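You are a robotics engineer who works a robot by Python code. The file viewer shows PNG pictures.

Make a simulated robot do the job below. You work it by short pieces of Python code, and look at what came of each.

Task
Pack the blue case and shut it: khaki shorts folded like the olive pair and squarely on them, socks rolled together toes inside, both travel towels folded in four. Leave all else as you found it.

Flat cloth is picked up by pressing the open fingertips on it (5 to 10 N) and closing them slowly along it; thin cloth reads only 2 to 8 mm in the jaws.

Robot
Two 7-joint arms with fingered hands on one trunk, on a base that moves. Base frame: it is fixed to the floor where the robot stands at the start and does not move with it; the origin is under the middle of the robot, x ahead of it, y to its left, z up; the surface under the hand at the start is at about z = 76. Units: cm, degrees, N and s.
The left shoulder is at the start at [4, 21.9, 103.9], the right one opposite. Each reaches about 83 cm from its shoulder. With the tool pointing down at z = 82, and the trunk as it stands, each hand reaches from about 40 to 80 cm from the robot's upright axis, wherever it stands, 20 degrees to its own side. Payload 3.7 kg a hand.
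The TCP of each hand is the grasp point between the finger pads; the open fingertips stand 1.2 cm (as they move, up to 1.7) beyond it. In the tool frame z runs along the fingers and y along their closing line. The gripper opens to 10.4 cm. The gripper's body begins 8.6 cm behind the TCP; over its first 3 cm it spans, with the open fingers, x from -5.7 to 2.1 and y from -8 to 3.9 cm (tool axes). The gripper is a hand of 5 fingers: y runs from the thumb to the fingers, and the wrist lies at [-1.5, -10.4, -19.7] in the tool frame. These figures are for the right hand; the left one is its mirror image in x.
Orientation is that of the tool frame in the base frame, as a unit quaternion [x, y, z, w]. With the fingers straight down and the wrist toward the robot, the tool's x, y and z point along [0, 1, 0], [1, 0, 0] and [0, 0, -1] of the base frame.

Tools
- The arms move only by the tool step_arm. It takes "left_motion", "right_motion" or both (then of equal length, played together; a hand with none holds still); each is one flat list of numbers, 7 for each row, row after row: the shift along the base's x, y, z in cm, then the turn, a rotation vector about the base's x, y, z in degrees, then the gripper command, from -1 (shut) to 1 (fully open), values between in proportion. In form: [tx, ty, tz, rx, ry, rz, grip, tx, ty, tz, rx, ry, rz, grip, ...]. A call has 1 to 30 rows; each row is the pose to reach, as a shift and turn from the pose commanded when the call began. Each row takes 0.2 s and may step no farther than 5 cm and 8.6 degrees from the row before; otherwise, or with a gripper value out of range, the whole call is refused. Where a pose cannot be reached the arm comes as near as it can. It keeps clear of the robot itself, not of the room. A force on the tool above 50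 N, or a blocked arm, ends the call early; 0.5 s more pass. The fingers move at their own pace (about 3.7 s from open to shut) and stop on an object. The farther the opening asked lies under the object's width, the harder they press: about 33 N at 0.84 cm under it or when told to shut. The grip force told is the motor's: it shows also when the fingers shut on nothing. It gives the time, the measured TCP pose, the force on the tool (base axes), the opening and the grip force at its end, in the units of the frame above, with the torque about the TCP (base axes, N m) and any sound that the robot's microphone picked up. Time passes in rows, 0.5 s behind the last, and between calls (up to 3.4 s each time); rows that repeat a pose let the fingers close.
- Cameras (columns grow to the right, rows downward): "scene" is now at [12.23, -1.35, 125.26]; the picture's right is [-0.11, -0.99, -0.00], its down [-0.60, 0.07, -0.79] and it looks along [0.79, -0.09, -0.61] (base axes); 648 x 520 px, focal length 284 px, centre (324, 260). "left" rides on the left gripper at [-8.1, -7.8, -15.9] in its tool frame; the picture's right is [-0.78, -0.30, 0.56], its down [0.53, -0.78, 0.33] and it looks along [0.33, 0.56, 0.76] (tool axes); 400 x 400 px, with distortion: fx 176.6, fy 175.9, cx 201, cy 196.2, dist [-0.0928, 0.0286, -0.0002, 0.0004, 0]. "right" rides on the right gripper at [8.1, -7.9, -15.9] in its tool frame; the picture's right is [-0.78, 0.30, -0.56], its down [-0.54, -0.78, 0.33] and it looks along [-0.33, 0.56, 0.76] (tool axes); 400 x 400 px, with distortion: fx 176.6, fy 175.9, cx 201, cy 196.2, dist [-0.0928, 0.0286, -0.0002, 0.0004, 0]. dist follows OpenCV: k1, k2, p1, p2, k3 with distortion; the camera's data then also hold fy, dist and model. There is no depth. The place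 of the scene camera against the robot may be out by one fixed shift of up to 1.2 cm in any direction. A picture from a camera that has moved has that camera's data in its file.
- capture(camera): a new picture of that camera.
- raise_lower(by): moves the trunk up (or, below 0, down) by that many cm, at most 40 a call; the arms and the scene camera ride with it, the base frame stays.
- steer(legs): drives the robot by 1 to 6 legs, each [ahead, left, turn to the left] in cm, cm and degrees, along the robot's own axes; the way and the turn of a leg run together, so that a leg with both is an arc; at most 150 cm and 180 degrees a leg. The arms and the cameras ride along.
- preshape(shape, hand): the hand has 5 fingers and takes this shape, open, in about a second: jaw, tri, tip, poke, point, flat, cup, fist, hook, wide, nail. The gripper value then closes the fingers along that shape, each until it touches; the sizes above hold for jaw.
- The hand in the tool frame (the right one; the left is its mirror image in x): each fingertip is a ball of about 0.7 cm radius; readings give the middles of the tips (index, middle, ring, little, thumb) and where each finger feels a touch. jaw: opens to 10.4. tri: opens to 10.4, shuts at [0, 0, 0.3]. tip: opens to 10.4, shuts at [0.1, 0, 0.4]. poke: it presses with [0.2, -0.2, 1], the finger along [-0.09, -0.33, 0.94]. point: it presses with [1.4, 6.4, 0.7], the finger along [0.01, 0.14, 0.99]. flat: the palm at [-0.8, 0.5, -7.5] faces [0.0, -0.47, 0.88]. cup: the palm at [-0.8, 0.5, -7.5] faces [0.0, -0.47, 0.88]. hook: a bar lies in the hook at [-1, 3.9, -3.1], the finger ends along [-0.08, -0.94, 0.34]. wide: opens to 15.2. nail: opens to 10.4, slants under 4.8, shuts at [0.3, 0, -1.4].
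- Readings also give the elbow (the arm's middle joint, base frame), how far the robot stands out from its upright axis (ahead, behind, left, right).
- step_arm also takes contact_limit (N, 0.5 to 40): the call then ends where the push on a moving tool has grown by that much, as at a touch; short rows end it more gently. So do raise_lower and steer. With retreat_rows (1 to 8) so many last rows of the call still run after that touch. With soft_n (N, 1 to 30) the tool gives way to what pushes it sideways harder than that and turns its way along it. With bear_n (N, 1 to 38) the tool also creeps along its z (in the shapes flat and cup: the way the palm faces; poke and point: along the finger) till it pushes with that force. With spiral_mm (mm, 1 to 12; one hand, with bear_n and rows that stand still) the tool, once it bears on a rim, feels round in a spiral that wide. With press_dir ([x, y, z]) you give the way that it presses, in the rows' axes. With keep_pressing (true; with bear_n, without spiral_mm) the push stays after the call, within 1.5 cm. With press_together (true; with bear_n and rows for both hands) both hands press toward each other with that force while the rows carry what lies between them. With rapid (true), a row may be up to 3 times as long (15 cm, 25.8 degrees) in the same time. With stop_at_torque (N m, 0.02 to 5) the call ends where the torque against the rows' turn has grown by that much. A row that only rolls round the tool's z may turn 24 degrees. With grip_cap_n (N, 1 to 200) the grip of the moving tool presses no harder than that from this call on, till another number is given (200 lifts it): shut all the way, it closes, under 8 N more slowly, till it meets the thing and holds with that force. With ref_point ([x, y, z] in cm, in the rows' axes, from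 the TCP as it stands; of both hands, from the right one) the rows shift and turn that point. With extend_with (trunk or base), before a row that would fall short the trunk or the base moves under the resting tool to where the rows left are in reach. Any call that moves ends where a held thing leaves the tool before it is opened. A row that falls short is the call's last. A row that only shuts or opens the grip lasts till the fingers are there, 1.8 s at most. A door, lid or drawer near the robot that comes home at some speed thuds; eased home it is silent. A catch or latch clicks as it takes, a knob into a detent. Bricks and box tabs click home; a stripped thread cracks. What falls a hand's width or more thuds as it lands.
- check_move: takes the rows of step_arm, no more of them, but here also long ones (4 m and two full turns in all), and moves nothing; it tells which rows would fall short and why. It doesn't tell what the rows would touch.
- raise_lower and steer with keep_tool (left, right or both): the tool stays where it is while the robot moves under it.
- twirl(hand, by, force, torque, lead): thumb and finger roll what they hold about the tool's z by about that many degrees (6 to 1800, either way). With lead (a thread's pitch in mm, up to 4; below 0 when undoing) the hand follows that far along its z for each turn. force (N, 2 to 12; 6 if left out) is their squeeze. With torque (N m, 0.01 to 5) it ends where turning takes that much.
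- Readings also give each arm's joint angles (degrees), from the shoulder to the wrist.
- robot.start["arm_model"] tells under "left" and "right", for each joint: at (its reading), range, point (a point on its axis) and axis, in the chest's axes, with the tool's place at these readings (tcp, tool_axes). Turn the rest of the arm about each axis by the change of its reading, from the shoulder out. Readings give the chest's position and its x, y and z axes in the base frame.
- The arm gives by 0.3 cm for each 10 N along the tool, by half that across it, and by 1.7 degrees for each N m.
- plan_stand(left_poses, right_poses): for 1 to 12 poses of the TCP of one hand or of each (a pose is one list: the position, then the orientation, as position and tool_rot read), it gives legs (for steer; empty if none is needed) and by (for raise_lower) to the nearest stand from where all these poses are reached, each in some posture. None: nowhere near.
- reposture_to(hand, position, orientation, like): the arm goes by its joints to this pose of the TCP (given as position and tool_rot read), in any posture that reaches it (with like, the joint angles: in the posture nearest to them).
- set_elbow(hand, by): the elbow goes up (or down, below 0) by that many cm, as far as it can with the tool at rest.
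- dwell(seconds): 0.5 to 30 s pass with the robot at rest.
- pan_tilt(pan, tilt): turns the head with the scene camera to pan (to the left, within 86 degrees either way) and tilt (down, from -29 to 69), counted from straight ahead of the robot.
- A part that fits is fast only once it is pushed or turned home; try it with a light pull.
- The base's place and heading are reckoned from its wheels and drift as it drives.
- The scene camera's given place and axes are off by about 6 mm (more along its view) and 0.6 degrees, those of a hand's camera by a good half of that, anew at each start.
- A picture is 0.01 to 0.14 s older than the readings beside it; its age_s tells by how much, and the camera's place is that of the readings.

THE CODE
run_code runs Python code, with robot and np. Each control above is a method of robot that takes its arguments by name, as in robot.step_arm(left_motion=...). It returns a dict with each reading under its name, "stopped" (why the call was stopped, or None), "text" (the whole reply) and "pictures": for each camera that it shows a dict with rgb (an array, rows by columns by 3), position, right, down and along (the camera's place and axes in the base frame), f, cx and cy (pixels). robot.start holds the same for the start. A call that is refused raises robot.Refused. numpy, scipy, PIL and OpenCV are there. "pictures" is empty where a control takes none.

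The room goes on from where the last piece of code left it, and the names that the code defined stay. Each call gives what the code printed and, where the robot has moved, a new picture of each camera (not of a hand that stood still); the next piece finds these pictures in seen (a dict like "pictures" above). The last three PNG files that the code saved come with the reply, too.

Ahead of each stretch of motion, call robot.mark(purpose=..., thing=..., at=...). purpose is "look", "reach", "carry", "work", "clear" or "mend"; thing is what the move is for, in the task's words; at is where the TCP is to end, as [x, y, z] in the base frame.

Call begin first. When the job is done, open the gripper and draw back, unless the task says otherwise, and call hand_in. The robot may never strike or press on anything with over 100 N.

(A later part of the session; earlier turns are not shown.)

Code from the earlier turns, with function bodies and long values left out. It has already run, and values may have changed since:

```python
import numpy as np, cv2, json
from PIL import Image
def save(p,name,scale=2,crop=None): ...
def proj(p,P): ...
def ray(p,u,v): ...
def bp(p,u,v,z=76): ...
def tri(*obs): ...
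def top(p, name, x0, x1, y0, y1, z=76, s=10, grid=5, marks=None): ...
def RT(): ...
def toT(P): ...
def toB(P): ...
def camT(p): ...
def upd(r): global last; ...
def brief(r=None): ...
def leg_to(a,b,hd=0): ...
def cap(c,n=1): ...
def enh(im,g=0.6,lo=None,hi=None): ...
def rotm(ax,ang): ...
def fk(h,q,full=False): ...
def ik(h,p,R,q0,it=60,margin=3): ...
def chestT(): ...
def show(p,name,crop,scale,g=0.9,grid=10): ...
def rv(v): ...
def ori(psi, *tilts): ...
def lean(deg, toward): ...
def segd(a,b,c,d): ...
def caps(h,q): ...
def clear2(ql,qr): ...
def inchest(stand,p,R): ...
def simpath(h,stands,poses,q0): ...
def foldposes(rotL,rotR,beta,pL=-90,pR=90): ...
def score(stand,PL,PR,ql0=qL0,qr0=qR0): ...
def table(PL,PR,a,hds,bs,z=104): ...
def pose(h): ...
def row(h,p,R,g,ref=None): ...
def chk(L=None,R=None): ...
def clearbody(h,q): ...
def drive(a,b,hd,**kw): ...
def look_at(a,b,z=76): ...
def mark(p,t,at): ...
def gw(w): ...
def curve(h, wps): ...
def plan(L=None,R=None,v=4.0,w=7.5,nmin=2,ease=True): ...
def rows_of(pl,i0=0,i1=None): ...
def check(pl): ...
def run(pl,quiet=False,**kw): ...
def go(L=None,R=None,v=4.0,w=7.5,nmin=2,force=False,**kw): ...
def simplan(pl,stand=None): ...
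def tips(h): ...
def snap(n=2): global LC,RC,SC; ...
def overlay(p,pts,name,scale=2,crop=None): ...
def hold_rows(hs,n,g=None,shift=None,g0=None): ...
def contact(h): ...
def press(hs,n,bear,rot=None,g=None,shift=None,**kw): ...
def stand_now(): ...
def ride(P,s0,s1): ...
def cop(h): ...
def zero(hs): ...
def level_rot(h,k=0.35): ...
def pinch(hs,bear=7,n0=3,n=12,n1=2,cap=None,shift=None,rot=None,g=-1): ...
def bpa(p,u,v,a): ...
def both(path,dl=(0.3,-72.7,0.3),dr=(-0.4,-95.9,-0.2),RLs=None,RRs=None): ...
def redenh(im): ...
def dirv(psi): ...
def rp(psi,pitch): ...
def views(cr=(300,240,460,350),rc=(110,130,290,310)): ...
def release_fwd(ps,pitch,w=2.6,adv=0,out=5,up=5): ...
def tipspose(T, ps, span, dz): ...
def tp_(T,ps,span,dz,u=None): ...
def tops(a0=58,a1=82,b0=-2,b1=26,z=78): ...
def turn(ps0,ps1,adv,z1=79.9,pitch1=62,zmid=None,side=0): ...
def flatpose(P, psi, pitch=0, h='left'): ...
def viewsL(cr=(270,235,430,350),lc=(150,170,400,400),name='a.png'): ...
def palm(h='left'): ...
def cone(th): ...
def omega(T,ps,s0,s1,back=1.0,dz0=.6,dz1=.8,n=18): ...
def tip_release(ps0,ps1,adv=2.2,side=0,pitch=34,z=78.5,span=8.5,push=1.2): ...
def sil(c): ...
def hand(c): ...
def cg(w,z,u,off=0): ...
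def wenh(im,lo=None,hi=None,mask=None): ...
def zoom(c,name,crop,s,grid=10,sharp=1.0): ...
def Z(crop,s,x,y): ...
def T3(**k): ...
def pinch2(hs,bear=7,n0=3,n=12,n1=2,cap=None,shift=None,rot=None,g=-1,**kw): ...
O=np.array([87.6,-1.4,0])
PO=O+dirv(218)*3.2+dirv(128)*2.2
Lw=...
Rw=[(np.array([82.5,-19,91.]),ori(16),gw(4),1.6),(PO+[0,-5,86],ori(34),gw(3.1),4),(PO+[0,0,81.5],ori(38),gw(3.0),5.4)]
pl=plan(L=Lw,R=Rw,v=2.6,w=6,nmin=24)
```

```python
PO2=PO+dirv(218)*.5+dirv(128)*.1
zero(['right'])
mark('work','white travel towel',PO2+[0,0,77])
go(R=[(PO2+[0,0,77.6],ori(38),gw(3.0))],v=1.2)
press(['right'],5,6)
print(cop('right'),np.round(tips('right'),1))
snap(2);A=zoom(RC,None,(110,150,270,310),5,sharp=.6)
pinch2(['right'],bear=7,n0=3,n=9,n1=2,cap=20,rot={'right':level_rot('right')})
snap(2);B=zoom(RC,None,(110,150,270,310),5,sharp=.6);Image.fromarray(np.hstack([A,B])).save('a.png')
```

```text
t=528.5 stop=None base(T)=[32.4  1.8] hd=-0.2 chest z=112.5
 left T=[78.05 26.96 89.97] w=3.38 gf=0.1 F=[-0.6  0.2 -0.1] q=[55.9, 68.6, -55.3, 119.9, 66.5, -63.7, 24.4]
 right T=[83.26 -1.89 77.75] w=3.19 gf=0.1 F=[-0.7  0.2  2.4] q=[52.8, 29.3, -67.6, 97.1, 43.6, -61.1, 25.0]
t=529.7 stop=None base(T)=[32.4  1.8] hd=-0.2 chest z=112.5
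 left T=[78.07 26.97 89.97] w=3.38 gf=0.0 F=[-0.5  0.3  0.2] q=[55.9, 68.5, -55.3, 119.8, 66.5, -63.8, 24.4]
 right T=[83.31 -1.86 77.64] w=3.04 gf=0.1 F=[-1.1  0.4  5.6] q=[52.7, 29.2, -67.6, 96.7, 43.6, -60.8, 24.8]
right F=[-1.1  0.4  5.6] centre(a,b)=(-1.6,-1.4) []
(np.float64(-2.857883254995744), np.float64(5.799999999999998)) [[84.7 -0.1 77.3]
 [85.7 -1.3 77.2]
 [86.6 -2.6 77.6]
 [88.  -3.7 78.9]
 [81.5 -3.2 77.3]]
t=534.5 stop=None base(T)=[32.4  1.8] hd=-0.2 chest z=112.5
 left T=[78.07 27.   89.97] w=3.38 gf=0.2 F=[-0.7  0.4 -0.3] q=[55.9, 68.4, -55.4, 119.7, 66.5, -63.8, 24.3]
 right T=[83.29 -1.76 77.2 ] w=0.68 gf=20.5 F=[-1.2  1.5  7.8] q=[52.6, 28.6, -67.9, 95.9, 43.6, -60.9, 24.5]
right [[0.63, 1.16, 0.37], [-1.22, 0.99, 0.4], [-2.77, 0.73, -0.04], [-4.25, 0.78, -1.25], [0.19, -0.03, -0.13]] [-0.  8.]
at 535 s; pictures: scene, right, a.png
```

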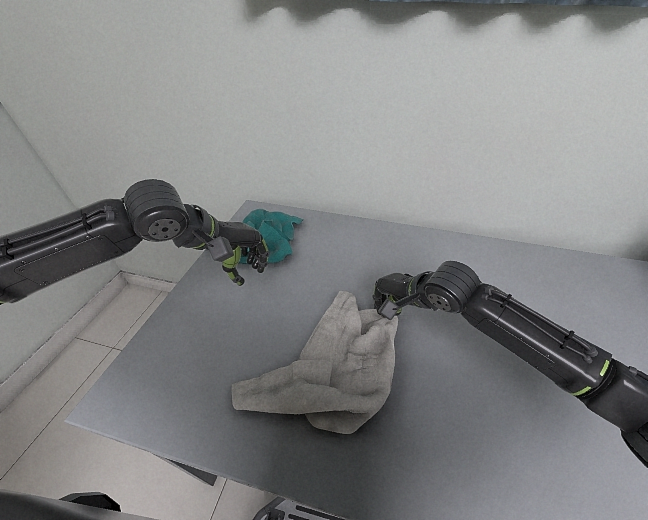

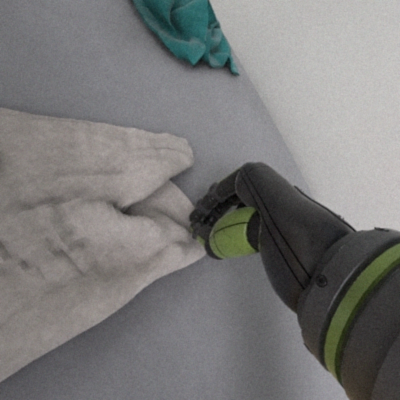

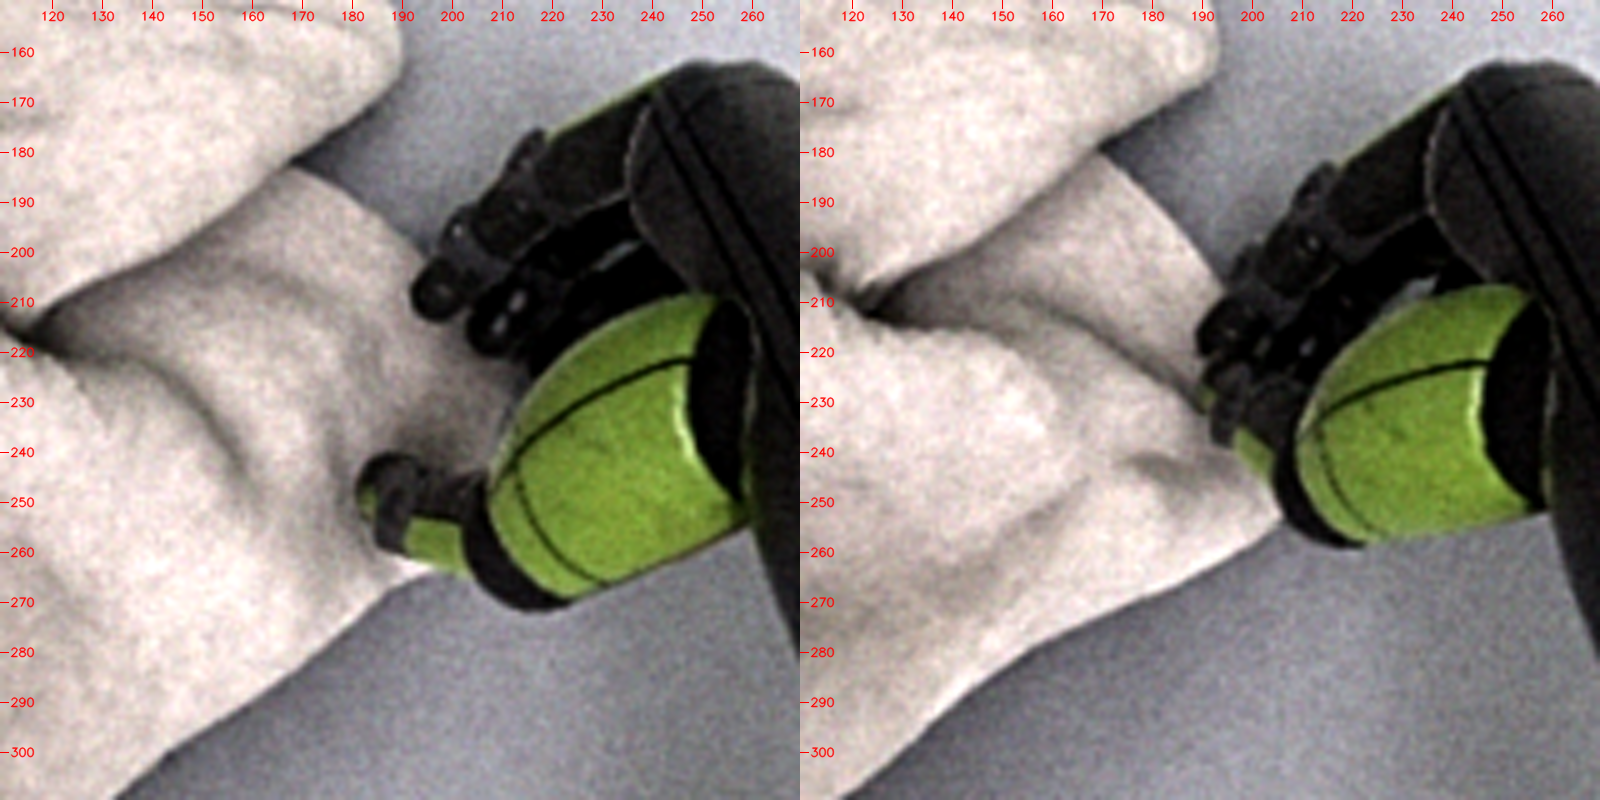

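```python
p,Rm=pose('right')
Rw=[(p+[.3,-1,2],Rm,-1,1),(np.array([85,-15,81.]),ori(8),-1,3)]
Lw=[(np.array([79,25,89.5]),ori(-24),gw(3.2),1),(np.array([84,10,83.5]),ori(-16),gw(3.0),3)]
pl=plan(L=Lw,R=Rw,v=1.8,w=6);simplan(pl)
mark('reach','white travel towel',[84.8,8.4,77.7])
go(L=Lw,R=Rw,v=1.8,w=6)
snap(4)
Image.fromarray(np.hstack([wenh(top(LC,None,70,95,-20,18,z=76.3,s=22,marks=tips('left'))),wenh(top(SC,None,70,95,-20,18,z=76.3,s=22,marks=tips('left')))])).save('b.png')
zoom(LC,'a.png',(150,100,390,340),4,sharp=.6);
```

```text
clear [20, 18, 16, 14, 13, 12, 11, 9, 9, 8, 7, 6]
[ 58.  33. -66. 105.  37. -76.  49.] [ 50.  43. -60. 105.  36. -72.  47.]
t=538.0 stop=None base(T)=[32.4  1.8] hd=-0.2 chest z=112.5
 left T=[84.03  9.94 83.49] w=3.19 gf=0.1 F=[-0.5  0.7  0. ] q=[56.7, 32.9, -64.7, 105.9, 37.2, -76.9, 48.1]
 right T=[ 84.95 -15.12  80.58] w=0.46 gf=20.4 F=[-0.3  0.3 -0.3] q=[50.0, 42.4, -59.8, 105.2, 36.3, -72.0, 47.6]
  ! right off by 0.4 cm 0.5 deg
at 538 s; pictures: scene, right, left, b.png, a.png
```

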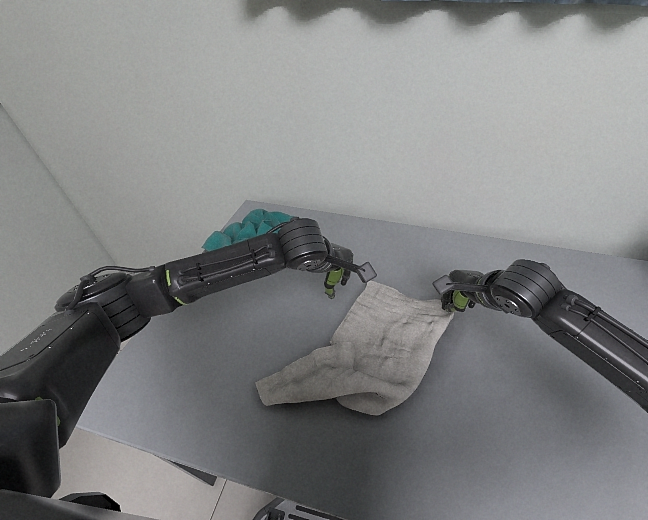

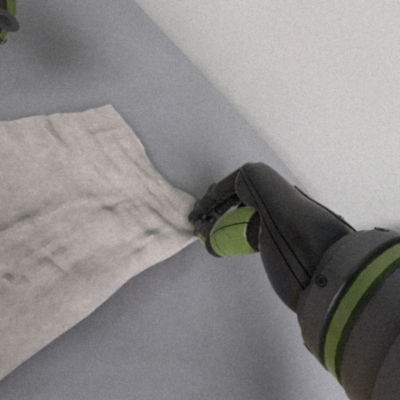

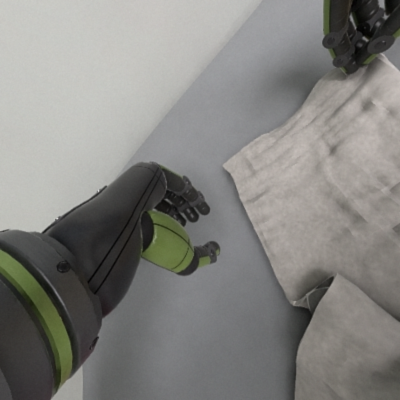

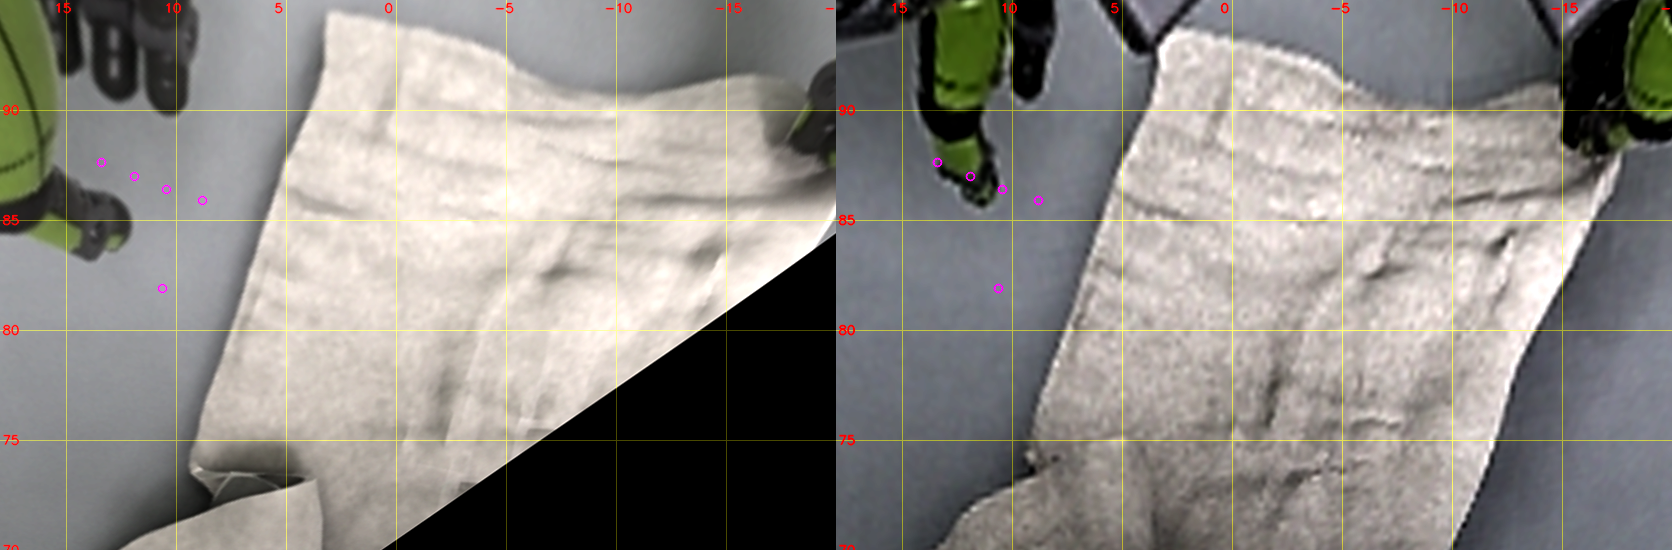

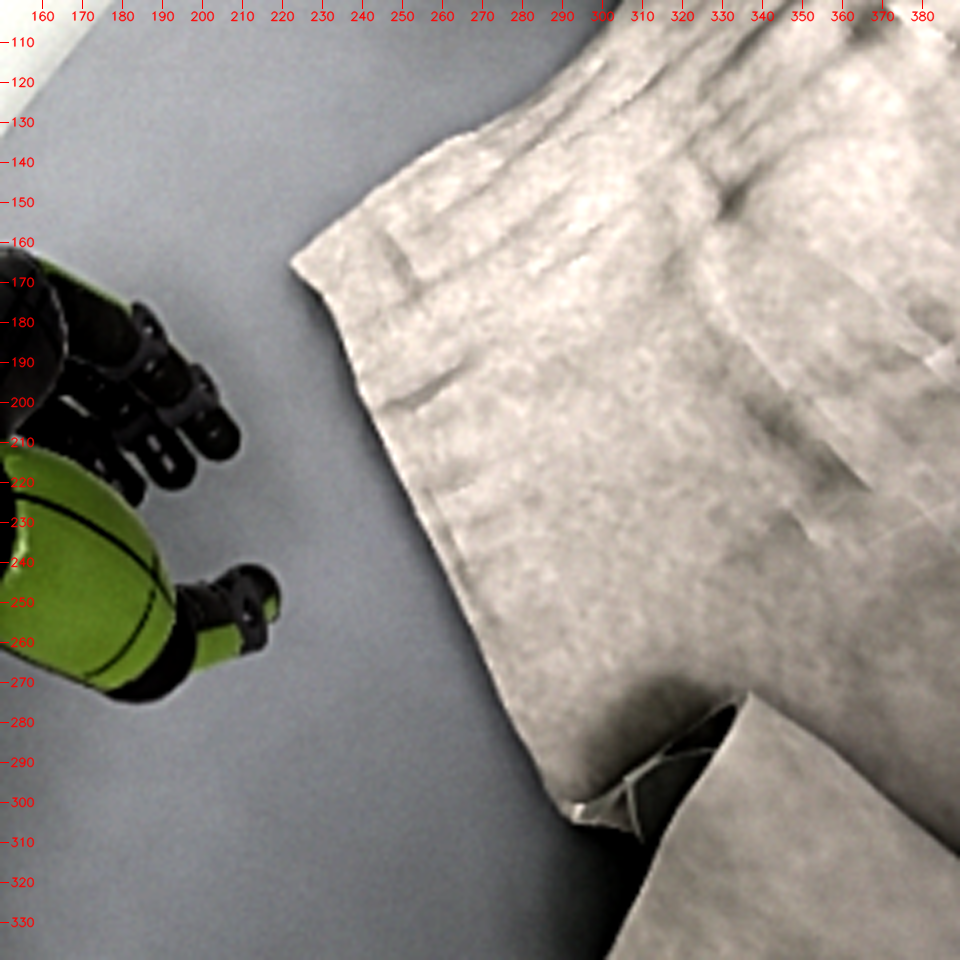

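```python
Fc=np.array([94.2,3.1,0]);PF=Fc+dirv(165)*3.4+dirv(255)*2.2;print(PF)
p,Rm=pose('right')
for pL,pR in ((-25,30),(-30,35)):
    Lw=[(PF+[-1,1.5,81.5],ori(pL),gw(3.0),1),(PF+[0,0,78.4],ori(pL),gw(3.0),1.7)]
    Rw=[(p,ori(pR),-1,1),(p,ori(pR),-1,1.7)]
    pl=plan(L=Lw,R=Rw,v=1.6,w=5);print(check(pl)[1][:100]);simplan(pl)
zoom(RC,'a.png',(100,150,280,330),5,sharp=.6);
```

```text
[90.34645029  1.85494794  0.        ]
every row is in reach
clear [6, 6, 5, 5, 5, 6, 5, 5, 5]
[ 59.  16. -69.  78.  38. -62.  34.] [ 52.  46. -61. 101.  53. -59.  20.]
every row is in reach
clear [6, 6, 6, 6, 6, 7, 8, 7, 7, 7]
[ 59.  17. -69.  77.  43. -60.  28.] [ 53.  47. -62.  99.  58. -57.  13.]
at 538 s; pictures: scene, a.png
```

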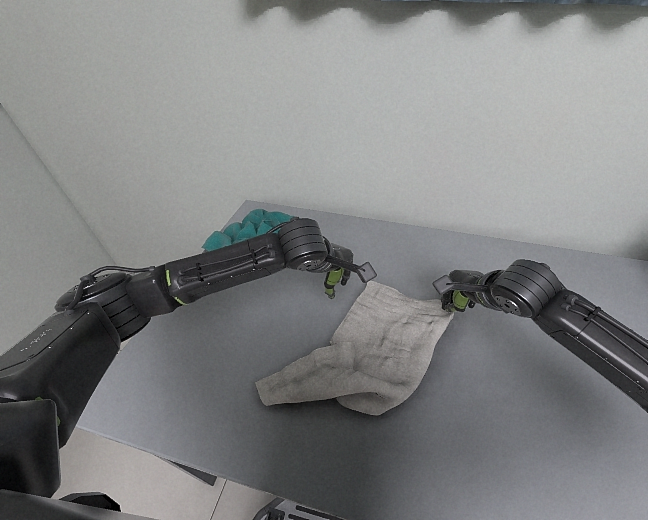

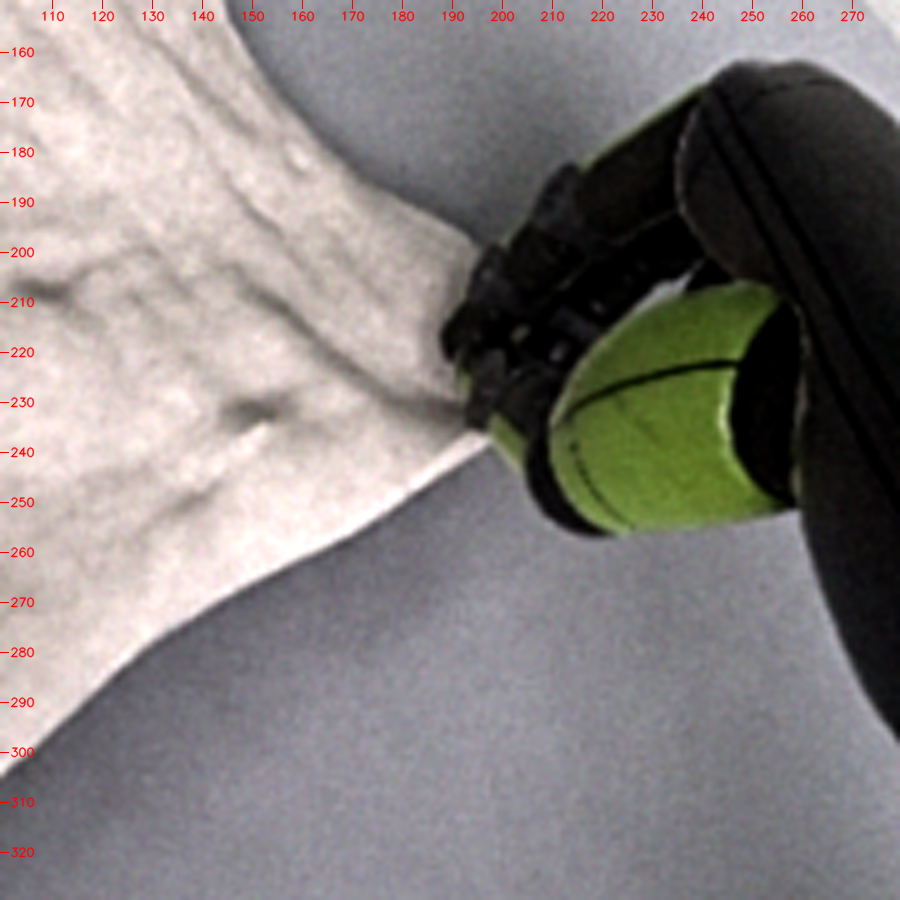

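```python
PF=np.array([90.4,1.75,0])
zero(['left'])
mark('reach','white travel towel',PF+[0,0,77.7])
go(L=[(PF+[-1,1.5,81.5],ori(-26),gw(3.0),1),(PF+[0,0,78.3],ori(-26),gw(3.0),1.7)],R=[(p,ori(32),-1,1),(p,ori(32),-1,1.7)],v=1.6,w=5)
snap(2);A=zoom(LC,None,(140,150,300,310),5,sharp=.6)
Image.fromarray(np.hstack([A,wenh(top(LC,None,82,98,-6,10,z=76.3,s=50,marks=tips('left')))])).save('a.png')
```

```text
t=540.6 stop=None base(T)=[32.4  1.8] hd=-0.2 chest z=112.6
 left T=[90.35  1.7  78.26] w=3.19 gf=0.0 F=[-0.6  0.6 -0.1] q=[58.9, 16.3, -68.9, 78.2, 39.0, -61.9, 33.7]
 right T=[ 84.93 -15.18  80.55] w=0.46 gf=19.8 F=[-0.5  0.3 -0.5] q=[51.9, 46.5, -60.7, 100.6, 55.0, -58.3, 17.1]
at 541 s; pictures: scene, right, left, a.png
```

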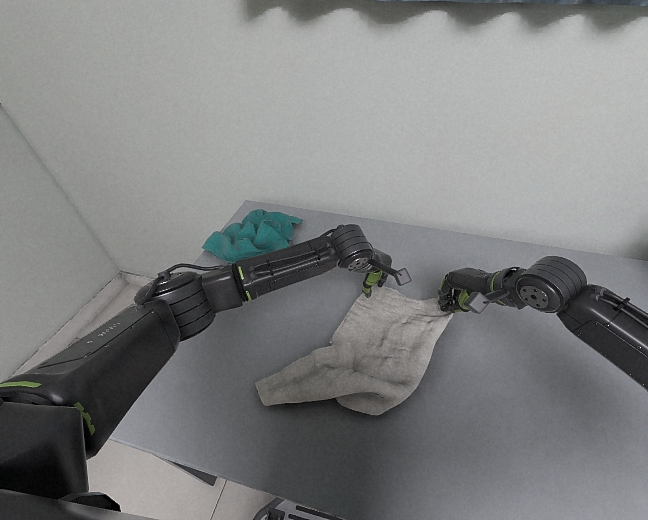

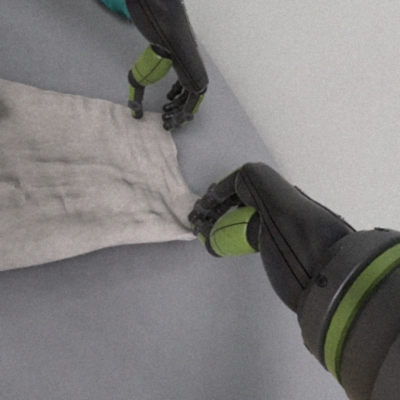

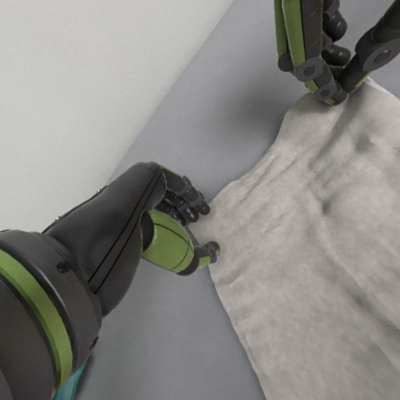

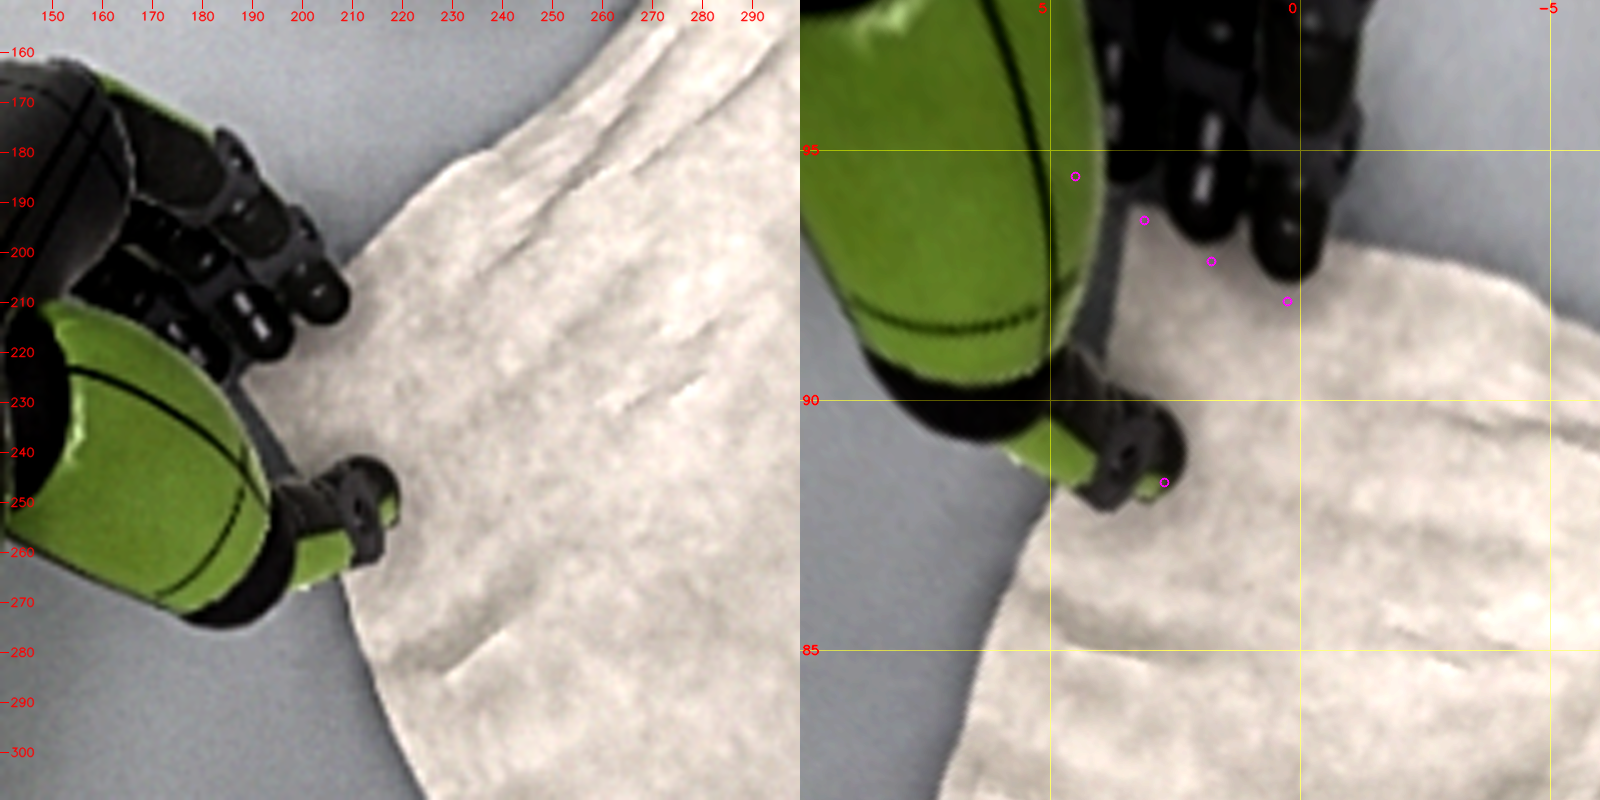

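```python
import inspect
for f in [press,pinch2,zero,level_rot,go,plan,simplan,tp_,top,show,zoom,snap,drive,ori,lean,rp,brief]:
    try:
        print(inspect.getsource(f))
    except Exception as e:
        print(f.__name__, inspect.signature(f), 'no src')
brief()
snap(3)
show(SC,'sc.png')
show(LC,'lc.png')
show(RC,'rc.png')
```

```text
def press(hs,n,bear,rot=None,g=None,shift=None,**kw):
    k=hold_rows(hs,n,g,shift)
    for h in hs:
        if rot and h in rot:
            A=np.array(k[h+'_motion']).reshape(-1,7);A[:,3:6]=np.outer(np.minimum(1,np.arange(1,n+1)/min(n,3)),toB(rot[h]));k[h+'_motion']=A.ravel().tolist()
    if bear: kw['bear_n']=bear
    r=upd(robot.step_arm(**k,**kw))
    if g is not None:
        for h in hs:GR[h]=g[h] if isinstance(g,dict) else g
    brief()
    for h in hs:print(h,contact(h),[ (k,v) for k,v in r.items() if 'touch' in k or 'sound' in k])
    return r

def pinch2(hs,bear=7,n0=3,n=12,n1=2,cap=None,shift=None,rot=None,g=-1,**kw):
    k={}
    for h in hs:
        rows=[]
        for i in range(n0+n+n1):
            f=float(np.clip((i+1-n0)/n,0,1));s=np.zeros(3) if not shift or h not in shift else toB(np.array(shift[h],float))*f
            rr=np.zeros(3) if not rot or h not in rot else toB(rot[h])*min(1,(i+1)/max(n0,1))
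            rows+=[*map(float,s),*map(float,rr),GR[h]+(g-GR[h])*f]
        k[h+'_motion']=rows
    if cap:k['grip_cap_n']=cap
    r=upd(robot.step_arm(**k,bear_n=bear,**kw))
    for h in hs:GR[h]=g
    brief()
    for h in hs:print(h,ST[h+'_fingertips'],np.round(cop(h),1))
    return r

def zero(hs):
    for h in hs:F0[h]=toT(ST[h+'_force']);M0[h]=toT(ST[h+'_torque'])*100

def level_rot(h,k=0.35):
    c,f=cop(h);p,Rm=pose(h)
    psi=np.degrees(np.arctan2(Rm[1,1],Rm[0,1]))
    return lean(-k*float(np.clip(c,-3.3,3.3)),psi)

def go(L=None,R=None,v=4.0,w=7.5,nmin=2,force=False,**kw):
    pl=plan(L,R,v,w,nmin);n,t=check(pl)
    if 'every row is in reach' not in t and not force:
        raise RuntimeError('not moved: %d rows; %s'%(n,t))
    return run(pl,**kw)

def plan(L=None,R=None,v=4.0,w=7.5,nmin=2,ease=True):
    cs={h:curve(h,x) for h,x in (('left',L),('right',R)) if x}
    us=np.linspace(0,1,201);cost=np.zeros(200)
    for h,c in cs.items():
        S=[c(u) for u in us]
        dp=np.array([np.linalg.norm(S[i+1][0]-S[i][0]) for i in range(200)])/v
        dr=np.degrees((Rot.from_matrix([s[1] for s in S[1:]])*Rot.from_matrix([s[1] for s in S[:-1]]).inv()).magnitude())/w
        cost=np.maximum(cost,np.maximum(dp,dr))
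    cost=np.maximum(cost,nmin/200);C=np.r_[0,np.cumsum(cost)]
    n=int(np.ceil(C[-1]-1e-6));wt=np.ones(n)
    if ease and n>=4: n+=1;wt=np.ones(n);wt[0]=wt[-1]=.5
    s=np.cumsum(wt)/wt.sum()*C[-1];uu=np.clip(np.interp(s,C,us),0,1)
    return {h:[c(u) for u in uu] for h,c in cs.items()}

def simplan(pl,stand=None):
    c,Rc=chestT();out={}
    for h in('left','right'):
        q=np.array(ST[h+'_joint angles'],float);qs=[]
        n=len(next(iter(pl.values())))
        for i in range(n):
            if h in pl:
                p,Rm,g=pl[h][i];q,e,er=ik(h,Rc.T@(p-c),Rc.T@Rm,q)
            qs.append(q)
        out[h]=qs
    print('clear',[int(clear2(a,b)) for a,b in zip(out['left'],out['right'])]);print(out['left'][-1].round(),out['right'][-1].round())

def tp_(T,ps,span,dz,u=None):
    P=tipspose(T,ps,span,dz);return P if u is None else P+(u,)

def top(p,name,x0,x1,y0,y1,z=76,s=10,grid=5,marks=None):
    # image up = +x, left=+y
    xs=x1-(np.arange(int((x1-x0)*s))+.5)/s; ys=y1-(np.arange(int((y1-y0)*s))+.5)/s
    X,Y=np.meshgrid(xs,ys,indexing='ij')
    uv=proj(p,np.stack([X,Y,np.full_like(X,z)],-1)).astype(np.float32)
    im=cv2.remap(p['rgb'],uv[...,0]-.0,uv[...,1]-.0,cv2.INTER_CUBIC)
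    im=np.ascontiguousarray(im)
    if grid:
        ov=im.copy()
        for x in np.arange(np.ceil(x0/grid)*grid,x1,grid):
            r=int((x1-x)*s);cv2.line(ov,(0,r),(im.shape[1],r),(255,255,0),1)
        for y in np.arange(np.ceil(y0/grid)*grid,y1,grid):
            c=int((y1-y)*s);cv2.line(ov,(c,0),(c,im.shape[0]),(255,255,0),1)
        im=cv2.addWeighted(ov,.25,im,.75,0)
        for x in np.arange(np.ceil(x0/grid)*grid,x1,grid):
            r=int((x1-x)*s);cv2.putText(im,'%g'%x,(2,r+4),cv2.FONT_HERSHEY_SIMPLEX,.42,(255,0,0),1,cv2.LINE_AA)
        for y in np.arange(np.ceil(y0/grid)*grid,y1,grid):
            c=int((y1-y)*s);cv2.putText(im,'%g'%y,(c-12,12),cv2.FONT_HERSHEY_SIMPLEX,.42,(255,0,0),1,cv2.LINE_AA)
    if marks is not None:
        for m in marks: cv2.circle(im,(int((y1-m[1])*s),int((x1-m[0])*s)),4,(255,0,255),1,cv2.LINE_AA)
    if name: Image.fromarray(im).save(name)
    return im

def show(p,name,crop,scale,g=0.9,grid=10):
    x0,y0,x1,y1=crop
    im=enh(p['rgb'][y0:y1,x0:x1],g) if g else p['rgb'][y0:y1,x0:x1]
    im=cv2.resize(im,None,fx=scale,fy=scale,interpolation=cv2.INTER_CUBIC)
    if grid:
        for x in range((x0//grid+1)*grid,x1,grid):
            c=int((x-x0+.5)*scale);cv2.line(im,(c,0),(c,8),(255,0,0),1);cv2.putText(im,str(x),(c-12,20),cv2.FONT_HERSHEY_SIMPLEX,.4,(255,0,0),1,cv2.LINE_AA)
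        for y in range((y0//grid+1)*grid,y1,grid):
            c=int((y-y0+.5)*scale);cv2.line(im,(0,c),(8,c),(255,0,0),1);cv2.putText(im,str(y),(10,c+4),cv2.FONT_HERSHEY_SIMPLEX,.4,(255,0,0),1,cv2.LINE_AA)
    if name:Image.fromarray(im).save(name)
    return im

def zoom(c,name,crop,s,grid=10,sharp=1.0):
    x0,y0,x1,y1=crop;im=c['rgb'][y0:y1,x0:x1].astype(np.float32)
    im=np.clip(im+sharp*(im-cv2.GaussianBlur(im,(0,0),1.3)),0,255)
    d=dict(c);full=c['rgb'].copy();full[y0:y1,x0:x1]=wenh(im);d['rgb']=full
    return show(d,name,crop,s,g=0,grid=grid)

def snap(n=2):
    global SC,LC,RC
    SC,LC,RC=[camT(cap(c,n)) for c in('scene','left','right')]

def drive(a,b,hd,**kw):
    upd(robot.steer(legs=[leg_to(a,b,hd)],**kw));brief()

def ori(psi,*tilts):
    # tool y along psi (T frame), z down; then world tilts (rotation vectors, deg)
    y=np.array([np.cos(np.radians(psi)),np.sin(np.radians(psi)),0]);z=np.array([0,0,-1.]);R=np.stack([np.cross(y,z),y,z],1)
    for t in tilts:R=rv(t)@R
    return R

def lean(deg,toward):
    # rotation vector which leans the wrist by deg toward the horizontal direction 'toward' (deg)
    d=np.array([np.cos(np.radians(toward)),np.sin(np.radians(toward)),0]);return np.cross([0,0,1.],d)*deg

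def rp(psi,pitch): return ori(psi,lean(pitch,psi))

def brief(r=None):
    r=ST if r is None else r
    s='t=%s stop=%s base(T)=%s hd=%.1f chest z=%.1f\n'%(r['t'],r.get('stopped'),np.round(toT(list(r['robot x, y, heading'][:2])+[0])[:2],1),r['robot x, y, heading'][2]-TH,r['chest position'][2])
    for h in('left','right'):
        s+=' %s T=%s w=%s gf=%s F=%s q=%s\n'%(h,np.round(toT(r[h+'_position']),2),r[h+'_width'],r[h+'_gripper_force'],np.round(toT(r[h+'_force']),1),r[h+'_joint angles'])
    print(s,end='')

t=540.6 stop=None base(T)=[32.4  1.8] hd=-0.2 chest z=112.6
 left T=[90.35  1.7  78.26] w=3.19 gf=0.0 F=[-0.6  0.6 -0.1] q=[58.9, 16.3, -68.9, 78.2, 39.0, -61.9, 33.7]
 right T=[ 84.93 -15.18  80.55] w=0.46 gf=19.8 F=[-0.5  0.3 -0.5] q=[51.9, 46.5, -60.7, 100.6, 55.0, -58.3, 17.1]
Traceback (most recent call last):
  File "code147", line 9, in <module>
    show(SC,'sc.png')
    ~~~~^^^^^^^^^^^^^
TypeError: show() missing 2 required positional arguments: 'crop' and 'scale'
at 541 s; pictures: none, as the robot has not moved
```

```python
show(SC,'sc.png',(0,0,648,520),2,grid=50)
show(LC,'lc.png',(0,0,400,400),2,grid=50)
show(RC,'rc.png',(0,0,400,400),2,grid=50)
```

```text
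at 541 s; pictures: sc.png, lc.png, rc.png
```

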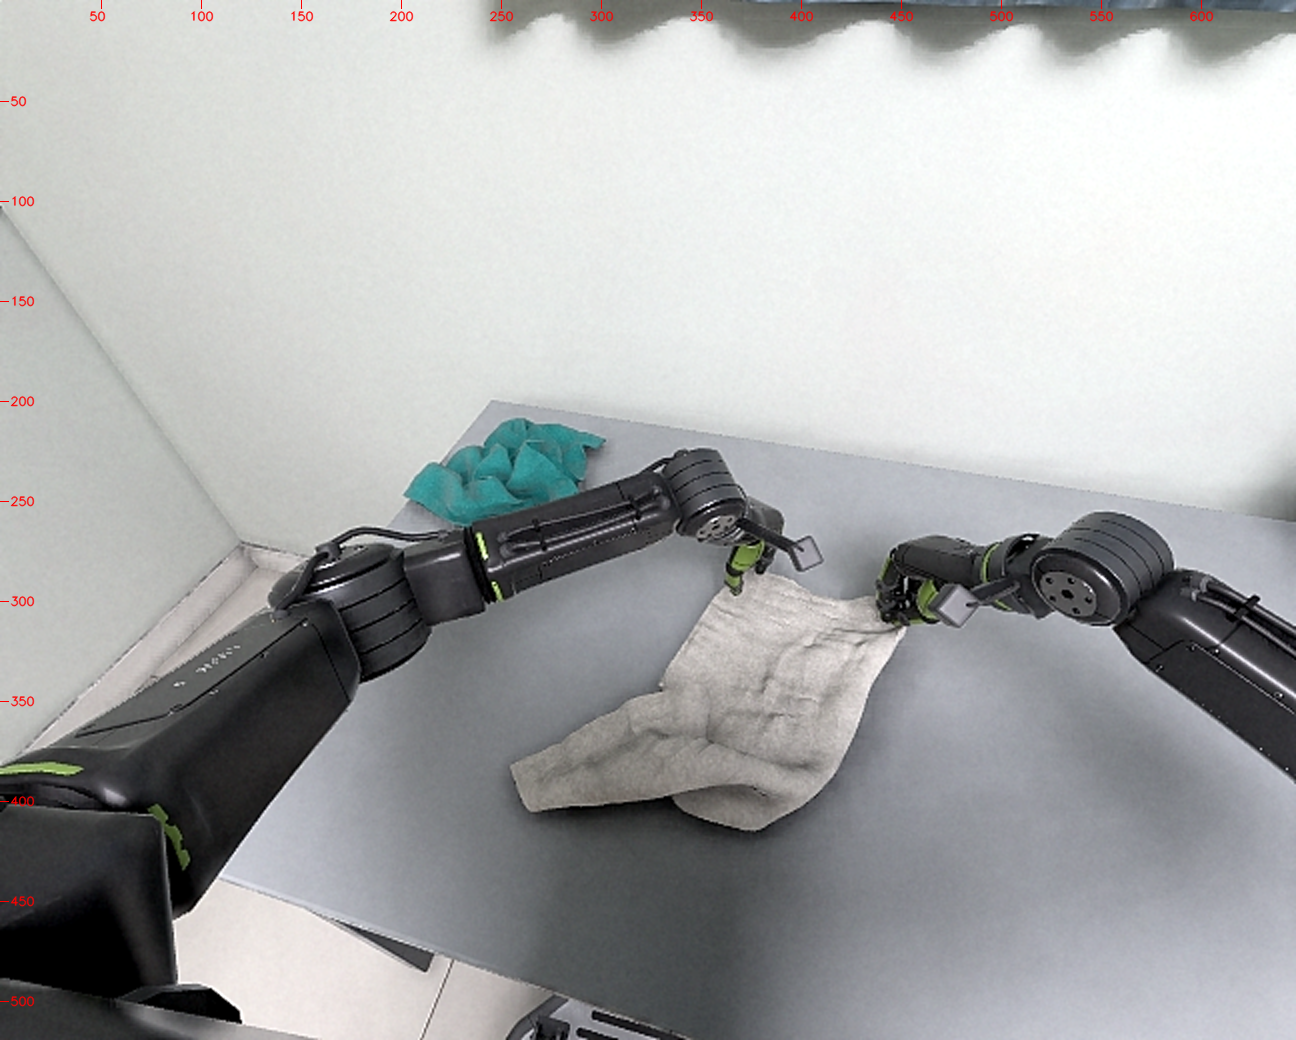

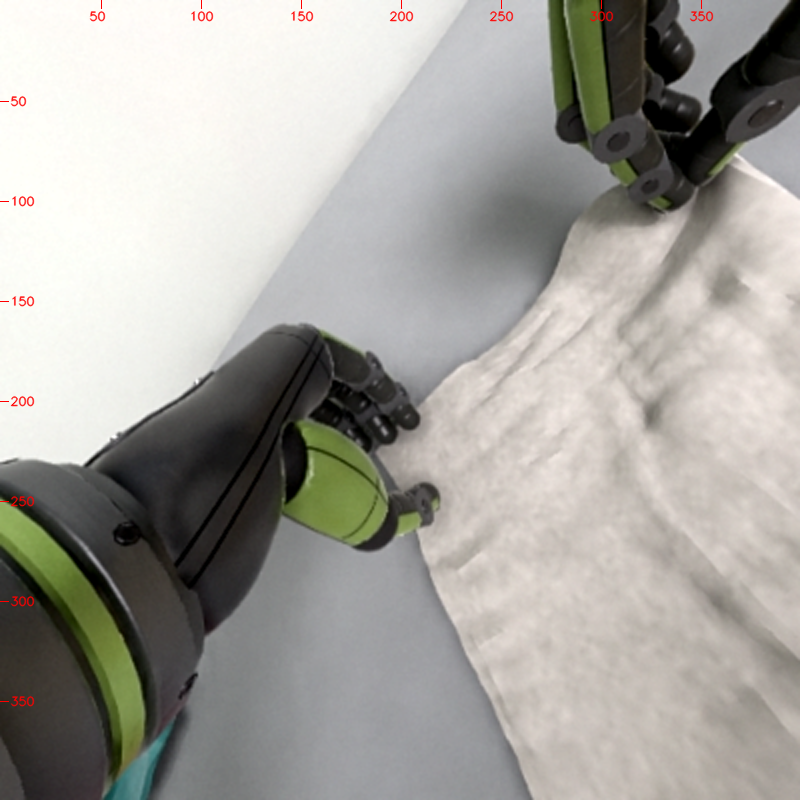

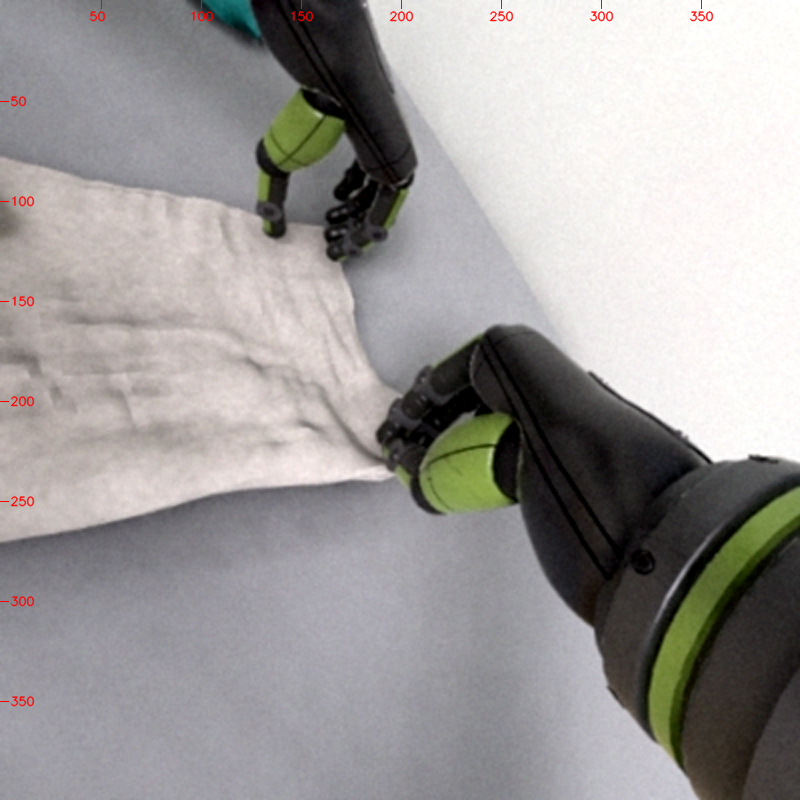

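```python
mark('reach','white travel towel, left corner',(90.3,1.7,77.3))
press(['left'],5,6)
print(cop('left'))
pinch2(['left'],bear=7,n0=3,n=9,n1=2,cap=20,rot={'left':level_rot('left')})
snap(2)
A=zoom(LC,None,(130,140,290,300),4,grid=0);B=zoom(RC,None,(100,50,260,210),4,grid=0)
Image.fromarray(np.hstack([A,B])).save('a.png')
```

```text
t=542.1 stop=None base(T)=[32.4  1.8] hd=-0.2 chest z=112.6
 left T=[90.36  1.67 77.88] w=2.74 gf=0.1 F=[-1.   0.3  6.1] q=[58.4, 16.2, -68.9, 77.8, 38.6, -61.0, 33.6]
 right T=[ 84.9  -15.17  80.56] w=0.46 gf=20.0 F=[-0.5  0.4 -0.4] q=[51.9, 46.4, -60.7, 100.5, 55.0, -58.3, 17.0]
left F=[-1.   0.3  6.1] centre(a,b)=(1.4,-1.1) []
(np.float64(-0.05150592586268964), np.float64(6.0989500681975315))
t=546.0 stop=None base(T)=[32.4  1.8] hd=-0.2 chest z=112.6
 left T=[90.45  1.64 77.74] w=0.87 gf=20.3 F=[0.3 0.9 6. ] q=[58.2, 16.1, -68.9, 77.5, 38.2, -60.7, 33.6]
 right T=[ 84.9  -15.16  80.56] w=0.46 gf=20.3 F=[-0.4  0.2 -0.4] q=[51.9, 46.4, -60.7, 100.5, 55.0, -58.3, 17.0]
left [[-0.57, 1.24, 0.29], [1.1, 1.17, 0.26], [2.71, 0.78, -0.01], [4.28, 0.93, -1.24], [-0.01, -0.52, 0.13]] [1.4 6. ]
at 546 s; pictures: scene, left, a.png
```

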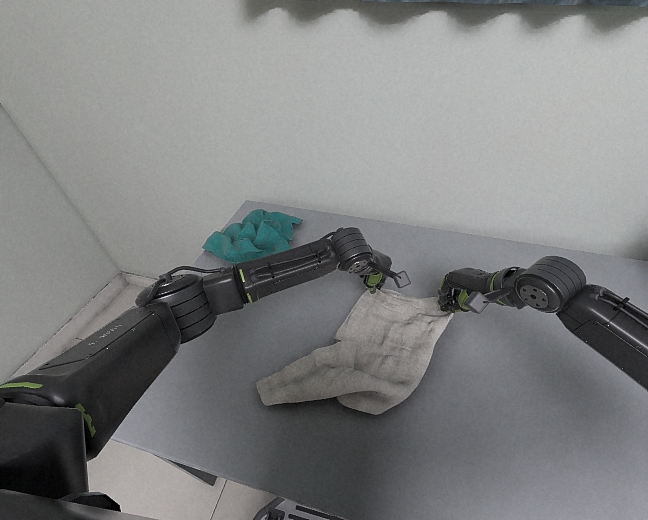

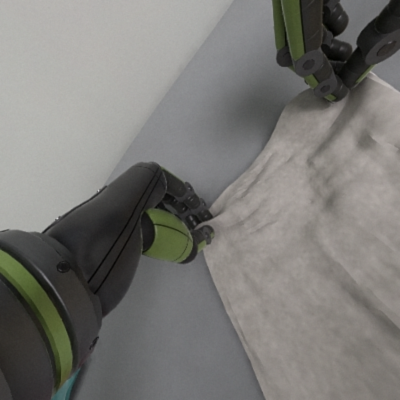

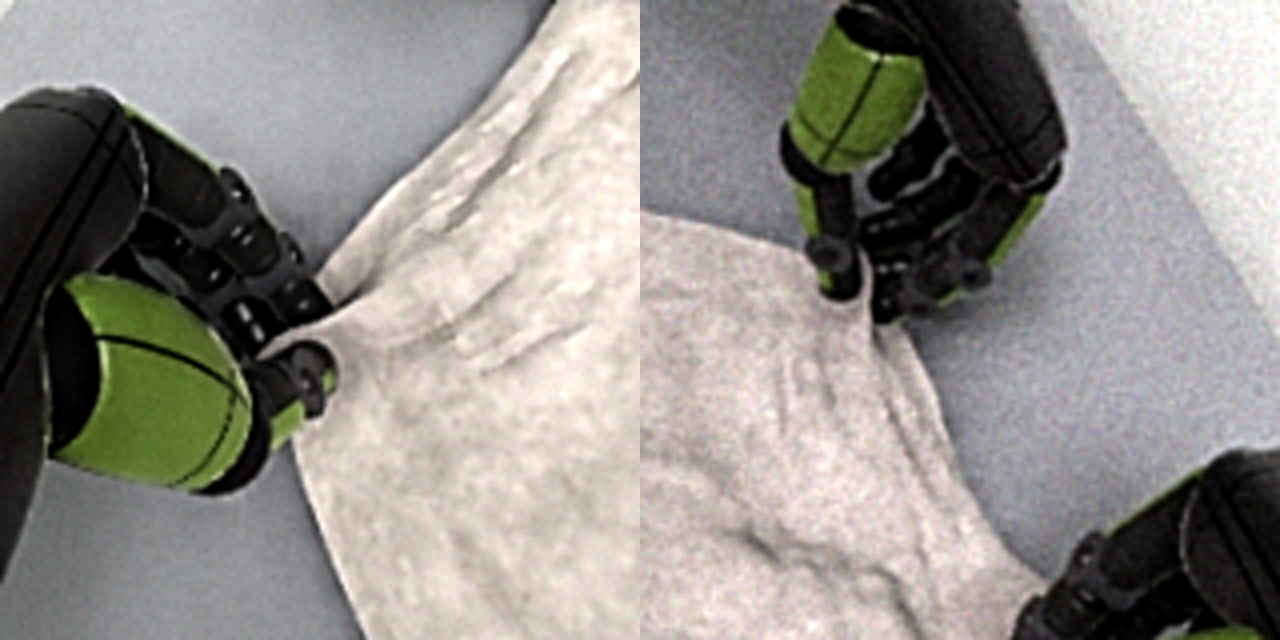

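```python
for pit in (-35,-45,-55):
  for a in (80,88):
    L=[((a+1,3.5,100),ori(-28,lean(pit*.4,0)),None),((a,5.5,134),ori(-28,lean(pit,0)),None)]
    R=[((a-1,-14.5,100),ori(30,lean(pit*.4,0)),None),((a,-12.5,134),ori(28,lean(pit,0)),None)]
    pl=plan(L,R);print(pit,a,check(pl));simplan(pl)
```

```text
-35 80 (16, 'every row is in reach')
clear [6, 6, 6, 5, 5, 5, 5, 5, 5, 5, 5, 5, 5, 5, 5, 5]
[ 110.   18.  -45.   98.   53. -101.   31.] [109.  35. -43. 103.  65. -96.  24.]
-35 88 (16, 'every row is in reach')
clear [6, 6, 5, 5, 5, 5, 5, 5, 5, 5, 5, 5, 5, 5, 5, 5]
[109.  16. -49.  84.  51. -89.  22.] [107.  31. -46.  88.  60. -87.  14.]
-45 80 (16, 'every row is in reach')
clear [6, 6, 6, 5, 5, 5, 5, 5, 5, 5, 5, 5, 5, 5, 5, 5]
[107.  20. -46. 107.  46. -97.  32.] [104.  38. -41. 112.  58. -91.  25.]
-45 88 (16, 'every row is in reach')
clear [6, 6, 5, 5, 5, 5, 5, 5, 5, 5, 5, 5, 5, 5, 5, 5]
[105.  19. -50.  93.  43. -84.  25.] [102.  35. -45.  98.  53. -80.  17.]
-55 80 (16, 'every row is in reach')
clear [6, 6, 6, 5, 5, 5, 5, 5, 5, 5, 5, 5, 5, 5, 5, 5]
[103.  22. -47. 115.  36. -93.  33.] [ 99.  41. -40. 120.  49. -85.  26.]
-55 88 (16, 'every row is in reach')
clear [6, 6, 5, 5, 5, 5, 5, 5, 5, 5, 5, 5, 5, 5, 5, 5]
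[101.  22. -51. 102.  34. -79.  28.] [ 96.  37. -44. 106.  44. -74.  19.]
at 546 s; pictures: scene
```

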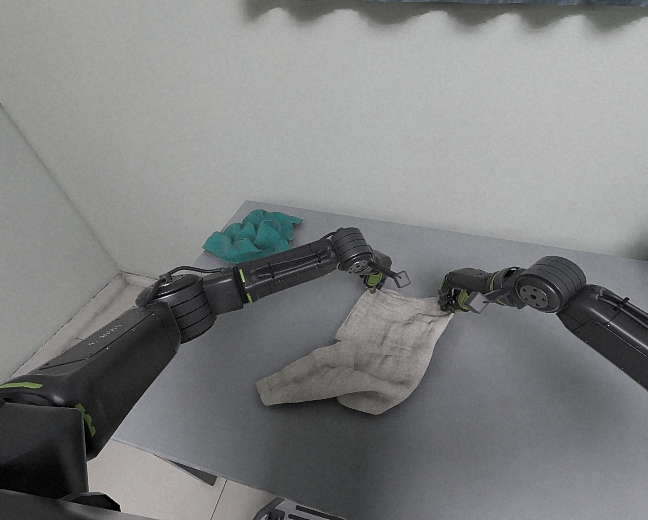

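```python
a=88;pit=-45
L=[((a+1,3.5,100),ori(-28,lean(pit*.4,0)),None),((a,5.0,134),ori(-28,lean(pit,0)),None)]
R=[((a-1,-14.3,100),ori(30,lean(pit*.4,0)),None),((a,-13,134),ori(28,lean(pit,0)),None)]
mark('work','white travel towel: lift by two corners',(a,5,134))
go(L,R)
upd(robot.pan_tilt(pan=-5,tilt=18))
robot.dwell(seconds=1.0)
snap(1)
zoom(SC,'a.png',(200,100,480,460),3,grid=20)
```

```text
t=550.4 stop=None base(T)=[32.4  1.8] hd=-0.2 chest z=112.5
 left T=[ 87.86   5.13 133.55] w=0.49 gf=19.6 F=[-0.3  0.   0.2] q=[104.7, 18.7, -49.4, 94.2, 42.6, -85.5, 25.4]
 right T=[ 88.01 -13.01 134.03] w=0.46 gf=19.4 F=[-0.9  0.1 -0.2] q=[101.9, 34.8, -44.2, 98.3, 52.7, -80.7, 16.6]
  ! left off by 0.5 cm 0.6 deg
at 556 s; pictures: scene, right, left, a.png
```

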